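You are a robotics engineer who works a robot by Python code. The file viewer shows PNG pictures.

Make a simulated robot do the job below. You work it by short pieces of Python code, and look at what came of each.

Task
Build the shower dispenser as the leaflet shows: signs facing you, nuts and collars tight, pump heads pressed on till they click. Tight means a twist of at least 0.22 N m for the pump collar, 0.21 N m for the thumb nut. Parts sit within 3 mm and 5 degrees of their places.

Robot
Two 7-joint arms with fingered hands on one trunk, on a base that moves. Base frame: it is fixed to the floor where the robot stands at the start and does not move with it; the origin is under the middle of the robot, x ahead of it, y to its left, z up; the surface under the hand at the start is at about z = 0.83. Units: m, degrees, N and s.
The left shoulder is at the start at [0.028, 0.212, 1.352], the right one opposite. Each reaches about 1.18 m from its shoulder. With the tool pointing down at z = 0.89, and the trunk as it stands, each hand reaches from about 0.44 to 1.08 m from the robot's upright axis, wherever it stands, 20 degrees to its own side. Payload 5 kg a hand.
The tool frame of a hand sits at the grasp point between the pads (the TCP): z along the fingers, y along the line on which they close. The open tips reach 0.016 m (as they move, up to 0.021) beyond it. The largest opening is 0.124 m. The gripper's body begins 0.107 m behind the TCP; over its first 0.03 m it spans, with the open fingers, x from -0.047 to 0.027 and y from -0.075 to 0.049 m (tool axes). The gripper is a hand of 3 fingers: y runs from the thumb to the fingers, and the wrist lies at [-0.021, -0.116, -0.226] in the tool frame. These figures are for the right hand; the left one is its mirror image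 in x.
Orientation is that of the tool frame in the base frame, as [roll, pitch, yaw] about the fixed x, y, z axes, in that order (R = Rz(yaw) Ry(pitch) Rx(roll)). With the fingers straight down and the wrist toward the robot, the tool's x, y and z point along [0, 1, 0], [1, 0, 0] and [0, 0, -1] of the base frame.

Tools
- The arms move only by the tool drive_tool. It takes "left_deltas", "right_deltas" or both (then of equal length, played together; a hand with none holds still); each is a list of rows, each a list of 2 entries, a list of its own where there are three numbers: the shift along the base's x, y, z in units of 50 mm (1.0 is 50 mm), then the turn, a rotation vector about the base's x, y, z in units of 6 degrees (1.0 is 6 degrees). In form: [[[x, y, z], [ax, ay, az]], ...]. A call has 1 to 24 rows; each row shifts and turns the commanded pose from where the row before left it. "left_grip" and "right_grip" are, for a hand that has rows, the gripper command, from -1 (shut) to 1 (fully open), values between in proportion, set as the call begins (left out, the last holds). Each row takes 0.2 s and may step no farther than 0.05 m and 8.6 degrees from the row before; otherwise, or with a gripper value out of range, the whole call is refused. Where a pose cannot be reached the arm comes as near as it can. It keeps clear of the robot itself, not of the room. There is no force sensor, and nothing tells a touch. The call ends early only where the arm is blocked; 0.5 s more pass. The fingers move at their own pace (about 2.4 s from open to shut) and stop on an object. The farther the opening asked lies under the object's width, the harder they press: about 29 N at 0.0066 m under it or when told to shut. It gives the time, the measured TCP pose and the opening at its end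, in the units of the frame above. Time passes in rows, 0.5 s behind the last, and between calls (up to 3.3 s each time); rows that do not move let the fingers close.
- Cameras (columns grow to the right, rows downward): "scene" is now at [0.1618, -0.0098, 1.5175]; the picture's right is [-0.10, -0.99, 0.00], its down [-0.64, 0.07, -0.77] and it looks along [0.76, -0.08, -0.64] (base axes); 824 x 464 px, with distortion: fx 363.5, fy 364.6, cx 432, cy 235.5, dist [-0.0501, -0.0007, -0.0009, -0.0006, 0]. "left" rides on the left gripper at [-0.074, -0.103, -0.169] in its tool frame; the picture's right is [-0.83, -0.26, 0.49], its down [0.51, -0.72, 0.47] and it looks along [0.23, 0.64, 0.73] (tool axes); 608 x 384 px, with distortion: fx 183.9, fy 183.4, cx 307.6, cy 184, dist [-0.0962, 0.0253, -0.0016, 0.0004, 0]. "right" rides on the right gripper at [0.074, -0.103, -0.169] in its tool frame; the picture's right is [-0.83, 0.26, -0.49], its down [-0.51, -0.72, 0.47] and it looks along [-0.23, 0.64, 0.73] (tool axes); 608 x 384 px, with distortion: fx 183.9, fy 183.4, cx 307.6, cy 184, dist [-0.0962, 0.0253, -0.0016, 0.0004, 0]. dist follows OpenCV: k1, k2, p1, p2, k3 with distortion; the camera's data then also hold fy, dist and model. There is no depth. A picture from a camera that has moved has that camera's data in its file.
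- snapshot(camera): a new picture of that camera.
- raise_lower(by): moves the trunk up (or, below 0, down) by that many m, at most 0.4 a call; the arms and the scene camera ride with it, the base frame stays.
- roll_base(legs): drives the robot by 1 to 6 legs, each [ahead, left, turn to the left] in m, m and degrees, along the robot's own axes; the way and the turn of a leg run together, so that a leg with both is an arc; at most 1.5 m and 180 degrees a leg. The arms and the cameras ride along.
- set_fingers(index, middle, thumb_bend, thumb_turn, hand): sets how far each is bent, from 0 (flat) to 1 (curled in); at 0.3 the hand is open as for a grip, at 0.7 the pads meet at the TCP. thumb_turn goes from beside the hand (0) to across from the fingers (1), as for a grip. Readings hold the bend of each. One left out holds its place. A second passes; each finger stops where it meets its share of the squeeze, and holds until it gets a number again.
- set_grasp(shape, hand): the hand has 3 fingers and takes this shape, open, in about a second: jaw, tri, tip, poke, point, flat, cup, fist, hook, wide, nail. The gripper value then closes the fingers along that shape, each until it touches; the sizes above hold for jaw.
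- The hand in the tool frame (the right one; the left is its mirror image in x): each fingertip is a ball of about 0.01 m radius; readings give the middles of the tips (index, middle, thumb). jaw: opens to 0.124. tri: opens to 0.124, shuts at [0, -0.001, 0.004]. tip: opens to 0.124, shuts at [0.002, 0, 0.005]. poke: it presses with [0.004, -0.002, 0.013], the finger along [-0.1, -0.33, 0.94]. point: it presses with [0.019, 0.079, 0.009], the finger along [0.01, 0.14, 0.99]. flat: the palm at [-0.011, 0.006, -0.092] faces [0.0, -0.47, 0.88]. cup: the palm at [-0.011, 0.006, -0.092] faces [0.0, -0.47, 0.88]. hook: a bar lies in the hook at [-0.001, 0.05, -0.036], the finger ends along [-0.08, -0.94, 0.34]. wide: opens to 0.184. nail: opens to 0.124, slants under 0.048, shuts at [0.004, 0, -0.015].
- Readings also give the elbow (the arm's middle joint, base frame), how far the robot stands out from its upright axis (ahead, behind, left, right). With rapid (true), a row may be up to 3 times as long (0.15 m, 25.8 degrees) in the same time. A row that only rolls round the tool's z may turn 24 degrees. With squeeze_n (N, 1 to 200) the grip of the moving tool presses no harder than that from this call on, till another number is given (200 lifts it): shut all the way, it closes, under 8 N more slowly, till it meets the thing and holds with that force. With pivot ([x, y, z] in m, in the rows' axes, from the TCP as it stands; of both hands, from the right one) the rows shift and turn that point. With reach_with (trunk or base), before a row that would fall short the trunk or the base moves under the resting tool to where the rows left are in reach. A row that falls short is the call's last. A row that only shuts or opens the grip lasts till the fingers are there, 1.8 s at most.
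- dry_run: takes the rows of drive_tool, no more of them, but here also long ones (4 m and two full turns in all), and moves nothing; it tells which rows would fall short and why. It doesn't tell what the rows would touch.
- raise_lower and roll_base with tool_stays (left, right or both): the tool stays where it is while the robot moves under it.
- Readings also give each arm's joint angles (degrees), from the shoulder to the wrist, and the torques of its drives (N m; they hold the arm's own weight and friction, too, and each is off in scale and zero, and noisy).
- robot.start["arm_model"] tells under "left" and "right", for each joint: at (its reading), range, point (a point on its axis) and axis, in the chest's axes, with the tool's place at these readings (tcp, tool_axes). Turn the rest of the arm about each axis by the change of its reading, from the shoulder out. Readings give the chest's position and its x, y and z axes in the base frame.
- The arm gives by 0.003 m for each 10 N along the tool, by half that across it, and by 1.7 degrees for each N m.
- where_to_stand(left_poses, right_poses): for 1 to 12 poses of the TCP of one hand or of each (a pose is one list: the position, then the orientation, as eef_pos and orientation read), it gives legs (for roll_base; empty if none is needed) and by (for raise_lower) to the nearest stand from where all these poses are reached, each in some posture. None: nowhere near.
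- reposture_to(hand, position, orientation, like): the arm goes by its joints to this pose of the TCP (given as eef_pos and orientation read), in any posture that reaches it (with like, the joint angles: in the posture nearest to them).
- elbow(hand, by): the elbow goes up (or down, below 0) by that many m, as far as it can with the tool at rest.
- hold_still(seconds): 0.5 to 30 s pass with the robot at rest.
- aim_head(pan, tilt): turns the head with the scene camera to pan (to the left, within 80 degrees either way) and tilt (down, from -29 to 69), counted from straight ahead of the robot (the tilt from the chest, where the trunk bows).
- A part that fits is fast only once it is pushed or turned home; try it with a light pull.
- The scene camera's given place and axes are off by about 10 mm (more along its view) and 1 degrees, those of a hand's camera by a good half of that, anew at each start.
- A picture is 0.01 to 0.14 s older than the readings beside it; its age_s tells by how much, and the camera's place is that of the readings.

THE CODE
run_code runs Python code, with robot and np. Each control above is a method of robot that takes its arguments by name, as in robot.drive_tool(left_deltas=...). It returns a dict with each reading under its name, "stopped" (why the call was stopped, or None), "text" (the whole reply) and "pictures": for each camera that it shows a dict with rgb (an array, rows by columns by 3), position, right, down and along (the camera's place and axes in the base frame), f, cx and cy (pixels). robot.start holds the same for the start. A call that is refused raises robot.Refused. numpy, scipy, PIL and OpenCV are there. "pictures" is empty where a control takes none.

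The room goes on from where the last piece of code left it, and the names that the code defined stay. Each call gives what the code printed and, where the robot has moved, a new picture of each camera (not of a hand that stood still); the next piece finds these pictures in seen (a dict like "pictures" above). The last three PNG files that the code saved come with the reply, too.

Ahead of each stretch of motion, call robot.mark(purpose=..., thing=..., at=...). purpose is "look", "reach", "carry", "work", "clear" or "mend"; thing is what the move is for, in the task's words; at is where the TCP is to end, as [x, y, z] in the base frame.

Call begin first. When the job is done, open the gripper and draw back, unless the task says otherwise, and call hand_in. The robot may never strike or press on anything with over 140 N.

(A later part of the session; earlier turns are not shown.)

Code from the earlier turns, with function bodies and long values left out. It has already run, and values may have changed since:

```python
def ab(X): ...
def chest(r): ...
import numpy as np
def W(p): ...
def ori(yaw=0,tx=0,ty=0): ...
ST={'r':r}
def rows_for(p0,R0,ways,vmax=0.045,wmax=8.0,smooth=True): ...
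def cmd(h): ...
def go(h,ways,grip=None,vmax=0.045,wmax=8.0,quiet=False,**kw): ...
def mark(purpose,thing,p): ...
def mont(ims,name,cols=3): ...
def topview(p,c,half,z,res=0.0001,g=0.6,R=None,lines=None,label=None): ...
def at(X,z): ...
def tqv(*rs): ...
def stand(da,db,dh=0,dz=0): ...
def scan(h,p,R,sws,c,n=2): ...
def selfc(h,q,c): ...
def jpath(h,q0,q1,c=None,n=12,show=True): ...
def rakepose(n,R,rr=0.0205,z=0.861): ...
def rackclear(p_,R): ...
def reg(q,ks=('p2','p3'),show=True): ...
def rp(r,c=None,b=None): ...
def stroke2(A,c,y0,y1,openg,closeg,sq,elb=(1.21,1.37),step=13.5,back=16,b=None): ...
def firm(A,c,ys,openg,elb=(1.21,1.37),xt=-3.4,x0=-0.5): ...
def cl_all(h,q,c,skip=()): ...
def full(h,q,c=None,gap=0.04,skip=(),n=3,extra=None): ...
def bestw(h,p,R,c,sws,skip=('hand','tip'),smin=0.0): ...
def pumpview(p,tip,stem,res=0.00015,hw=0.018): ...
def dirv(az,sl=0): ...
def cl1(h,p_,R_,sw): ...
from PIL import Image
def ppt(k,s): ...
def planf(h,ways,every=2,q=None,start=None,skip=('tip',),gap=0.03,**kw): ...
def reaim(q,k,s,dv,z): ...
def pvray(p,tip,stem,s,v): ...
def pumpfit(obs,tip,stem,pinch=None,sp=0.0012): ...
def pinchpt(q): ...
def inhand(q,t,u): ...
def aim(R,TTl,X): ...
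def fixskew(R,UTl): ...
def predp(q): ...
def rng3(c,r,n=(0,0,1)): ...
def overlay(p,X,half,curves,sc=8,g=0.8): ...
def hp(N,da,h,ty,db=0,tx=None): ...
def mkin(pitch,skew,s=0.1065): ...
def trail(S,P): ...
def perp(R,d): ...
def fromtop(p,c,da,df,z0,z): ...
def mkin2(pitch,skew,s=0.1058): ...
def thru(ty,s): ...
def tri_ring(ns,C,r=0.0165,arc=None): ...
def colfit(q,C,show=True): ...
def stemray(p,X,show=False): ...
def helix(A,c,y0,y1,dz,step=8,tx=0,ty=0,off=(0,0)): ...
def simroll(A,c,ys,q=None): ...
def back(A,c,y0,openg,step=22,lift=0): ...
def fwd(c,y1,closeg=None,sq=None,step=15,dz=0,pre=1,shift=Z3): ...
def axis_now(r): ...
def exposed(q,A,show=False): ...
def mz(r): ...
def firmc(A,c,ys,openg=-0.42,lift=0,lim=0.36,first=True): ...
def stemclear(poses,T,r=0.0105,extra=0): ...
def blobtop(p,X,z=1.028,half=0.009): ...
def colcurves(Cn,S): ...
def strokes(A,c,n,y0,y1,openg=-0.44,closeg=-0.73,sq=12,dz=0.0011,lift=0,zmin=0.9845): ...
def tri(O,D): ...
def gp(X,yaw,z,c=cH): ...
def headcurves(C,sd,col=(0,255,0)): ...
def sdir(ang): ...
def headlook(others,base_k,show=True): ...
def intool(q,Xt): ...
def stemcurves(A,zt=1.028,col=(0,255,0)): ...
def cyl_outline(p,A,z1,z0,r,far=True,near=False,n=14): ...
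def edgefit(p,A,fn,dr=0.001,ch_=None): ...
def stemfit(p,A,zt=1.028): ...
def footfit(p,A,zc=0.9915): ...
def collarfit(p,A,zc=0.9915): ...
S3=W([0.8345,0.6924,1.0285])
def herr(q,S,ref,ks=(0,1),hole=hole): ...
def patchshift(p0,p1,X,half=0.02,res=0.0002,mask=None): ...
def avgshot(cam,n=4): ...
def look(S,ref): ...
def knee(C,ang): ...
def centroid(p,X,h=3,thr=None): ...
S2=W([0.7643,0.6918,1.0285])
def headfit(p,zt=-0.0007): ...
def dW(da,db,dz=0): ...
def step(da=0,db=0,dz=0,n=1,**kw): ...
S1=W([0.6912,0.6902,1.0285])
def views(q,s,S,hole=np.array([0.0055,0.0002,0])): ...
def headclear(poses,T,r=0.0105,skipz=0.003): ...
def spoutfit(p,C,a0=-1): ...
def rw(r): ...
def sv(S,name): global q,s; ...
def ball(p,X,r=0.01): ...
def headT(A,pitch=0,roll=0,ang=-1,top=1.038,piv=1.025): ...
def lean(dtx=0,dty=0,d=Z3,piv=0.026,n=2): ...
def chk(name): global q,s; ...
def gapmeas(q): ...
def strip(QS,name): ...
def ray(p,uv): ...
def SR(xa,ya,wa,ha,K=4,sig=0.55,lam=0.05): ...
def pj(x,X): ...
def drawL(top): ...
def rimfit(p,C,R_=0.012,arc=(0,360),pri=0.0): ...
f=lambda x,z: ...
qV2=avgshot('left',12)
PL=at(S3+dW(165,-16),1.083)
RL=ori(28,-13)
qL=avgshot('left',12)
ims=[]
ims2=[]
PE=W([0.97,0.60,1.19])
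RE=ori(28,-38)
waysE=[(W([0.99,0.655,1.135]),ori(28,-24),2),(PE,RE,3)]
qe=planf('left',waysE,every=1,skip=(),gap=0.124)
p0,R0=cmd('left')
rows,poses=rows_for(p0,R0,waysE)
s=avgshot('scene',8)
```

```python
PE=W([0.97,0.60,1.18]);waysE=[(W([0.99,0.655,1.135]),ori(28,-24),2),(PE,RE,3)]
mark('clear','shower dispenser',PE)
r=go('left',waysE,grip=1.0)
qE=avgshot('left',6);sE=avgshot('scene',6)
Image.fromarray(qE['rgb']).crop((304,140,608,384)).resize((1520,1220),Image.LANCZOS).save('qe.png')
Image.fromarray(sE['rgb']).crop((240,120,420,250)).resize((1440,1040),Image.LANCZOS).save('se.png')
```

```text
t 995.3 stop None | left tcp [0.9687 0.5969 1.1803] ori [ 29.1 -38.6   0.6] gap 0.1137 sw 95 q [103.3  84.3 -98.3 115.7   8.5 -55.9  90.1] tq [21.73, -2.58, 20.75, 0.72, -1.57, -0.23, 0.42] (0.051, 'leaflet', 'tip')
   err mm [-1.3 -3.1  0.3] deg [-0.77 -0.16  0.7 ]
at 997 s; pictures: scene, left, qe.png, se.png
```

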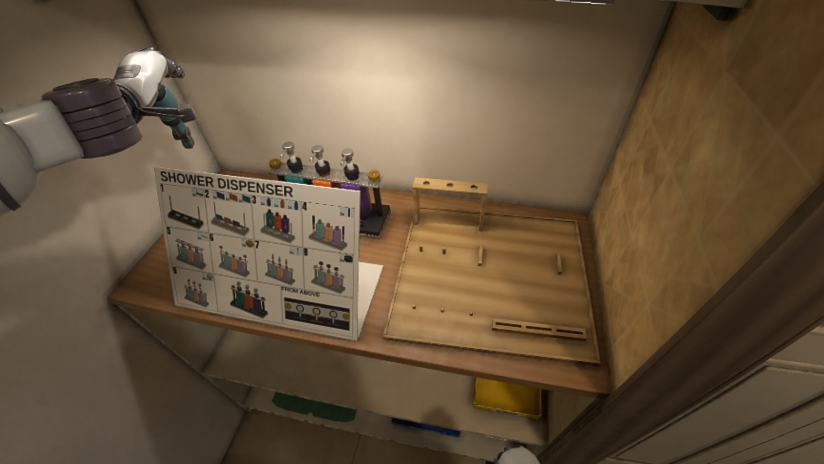

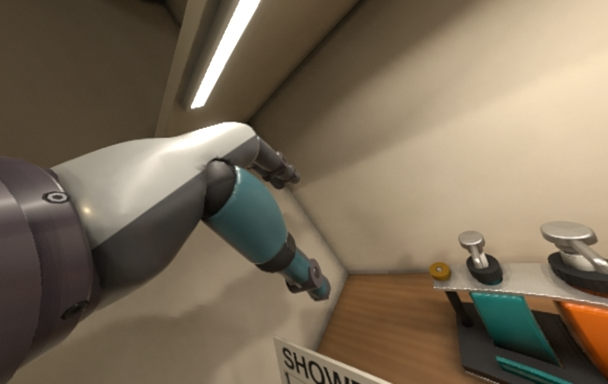

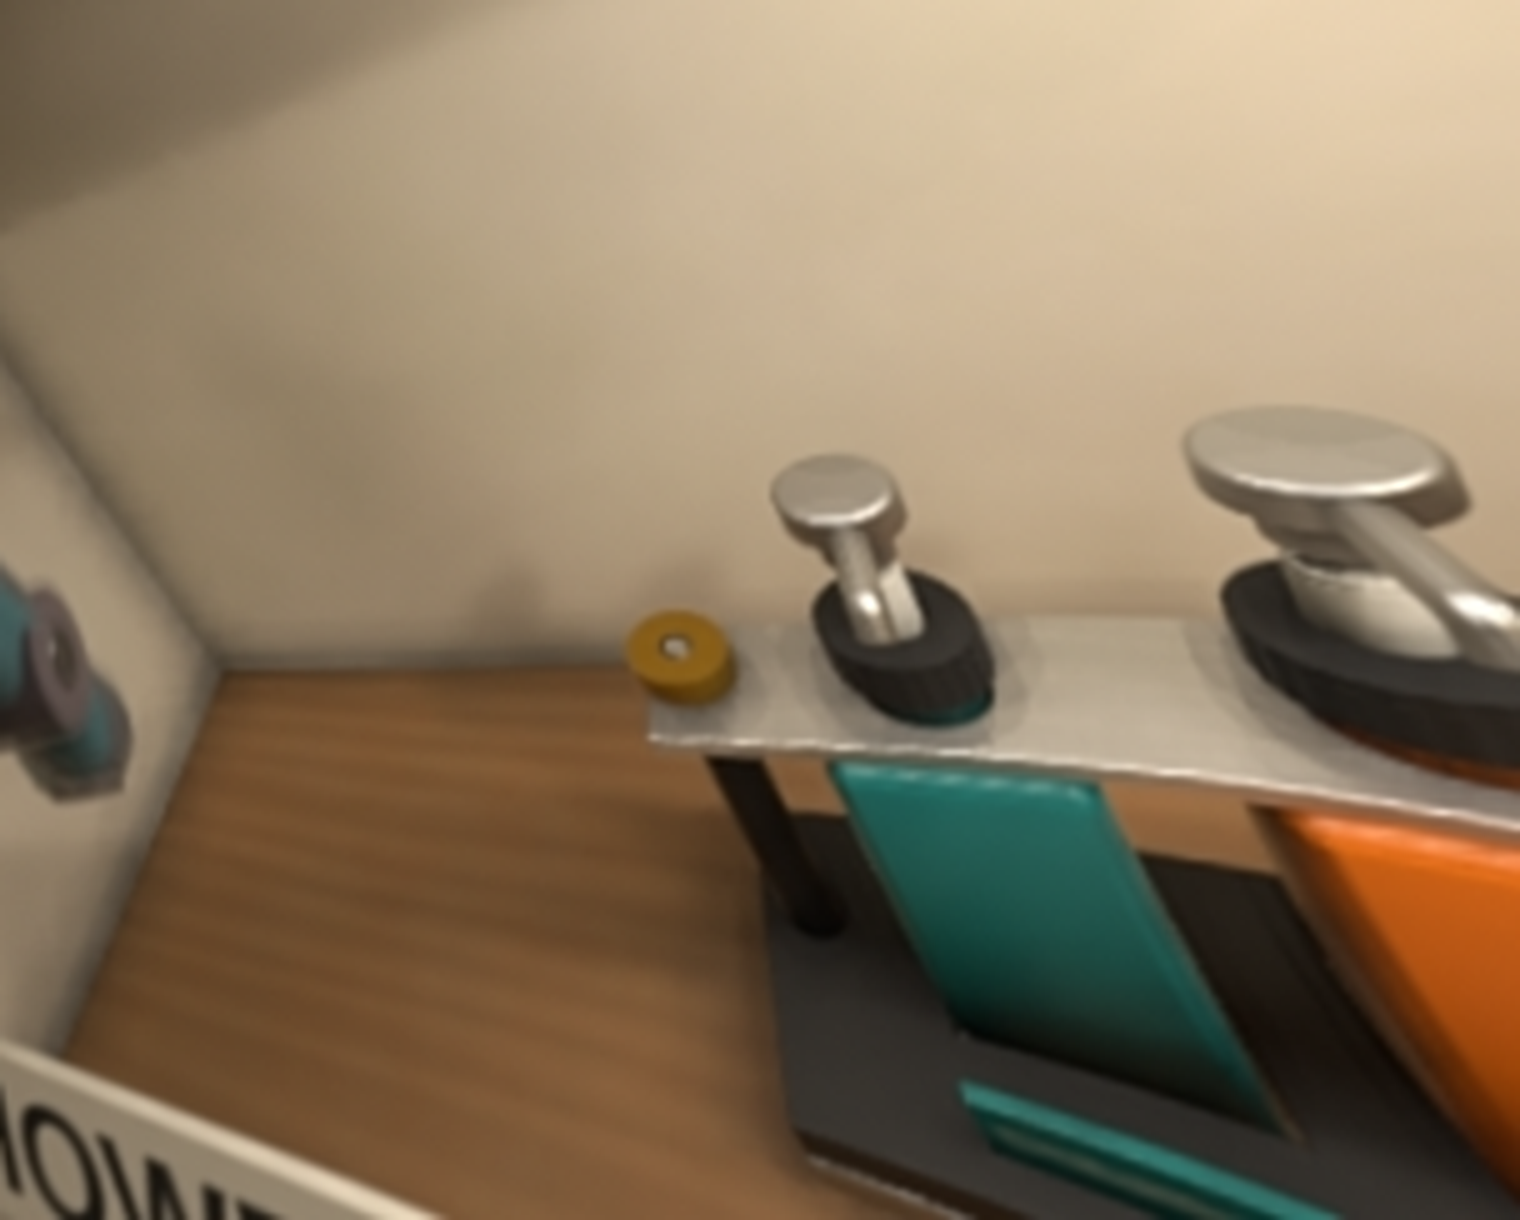

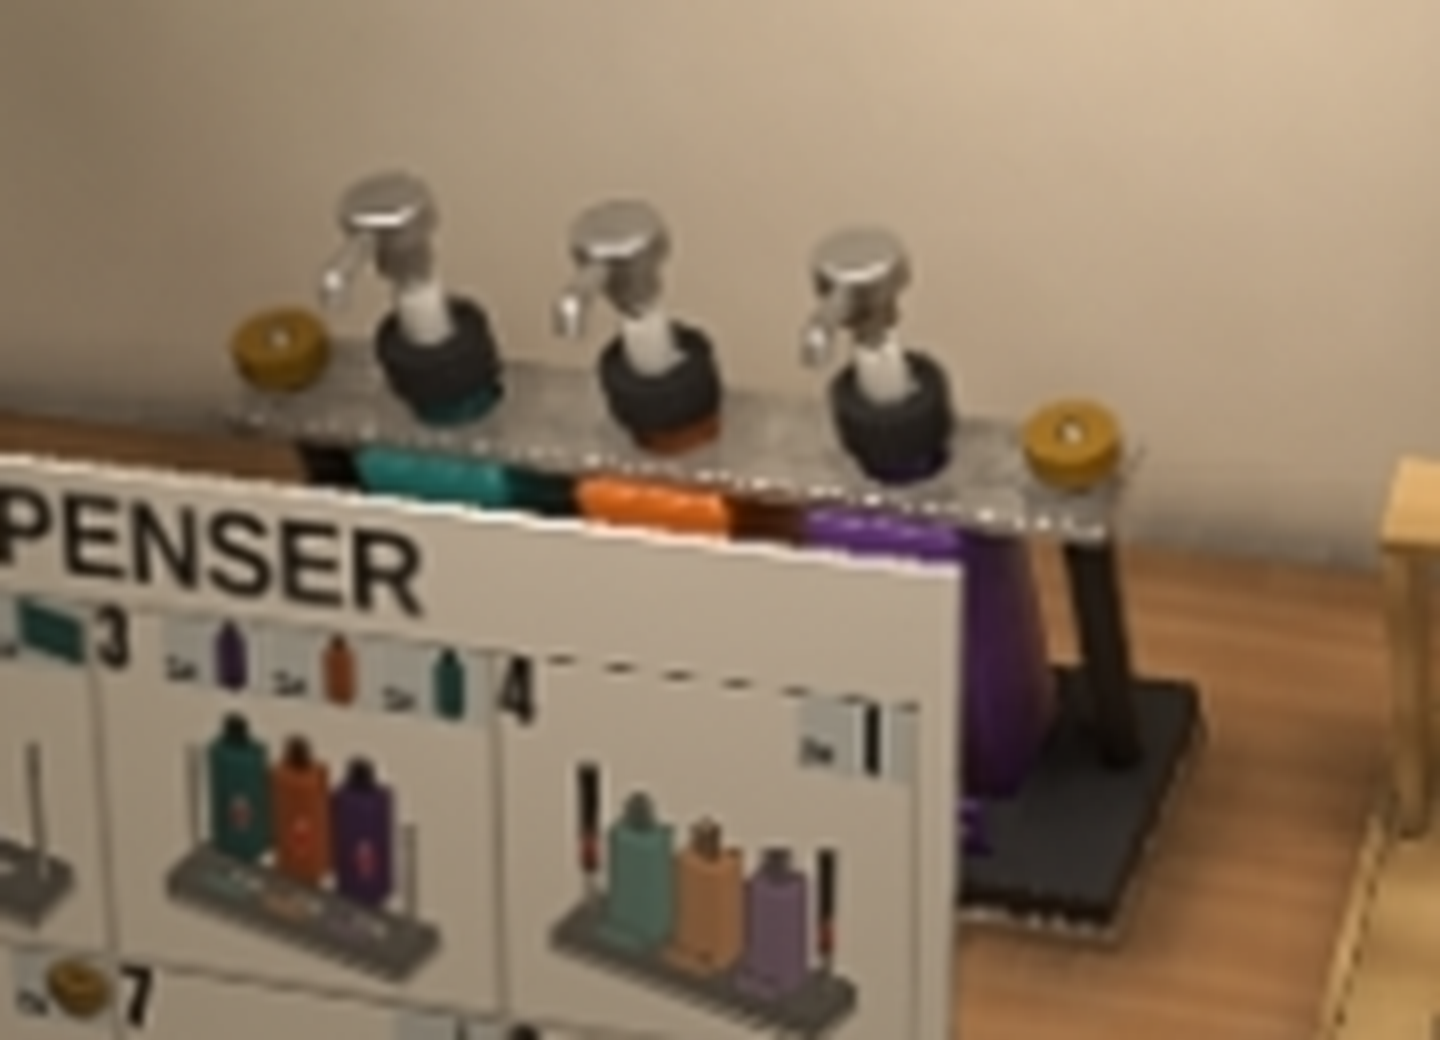

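Request:
hand_in()

```text
Handed in.
```

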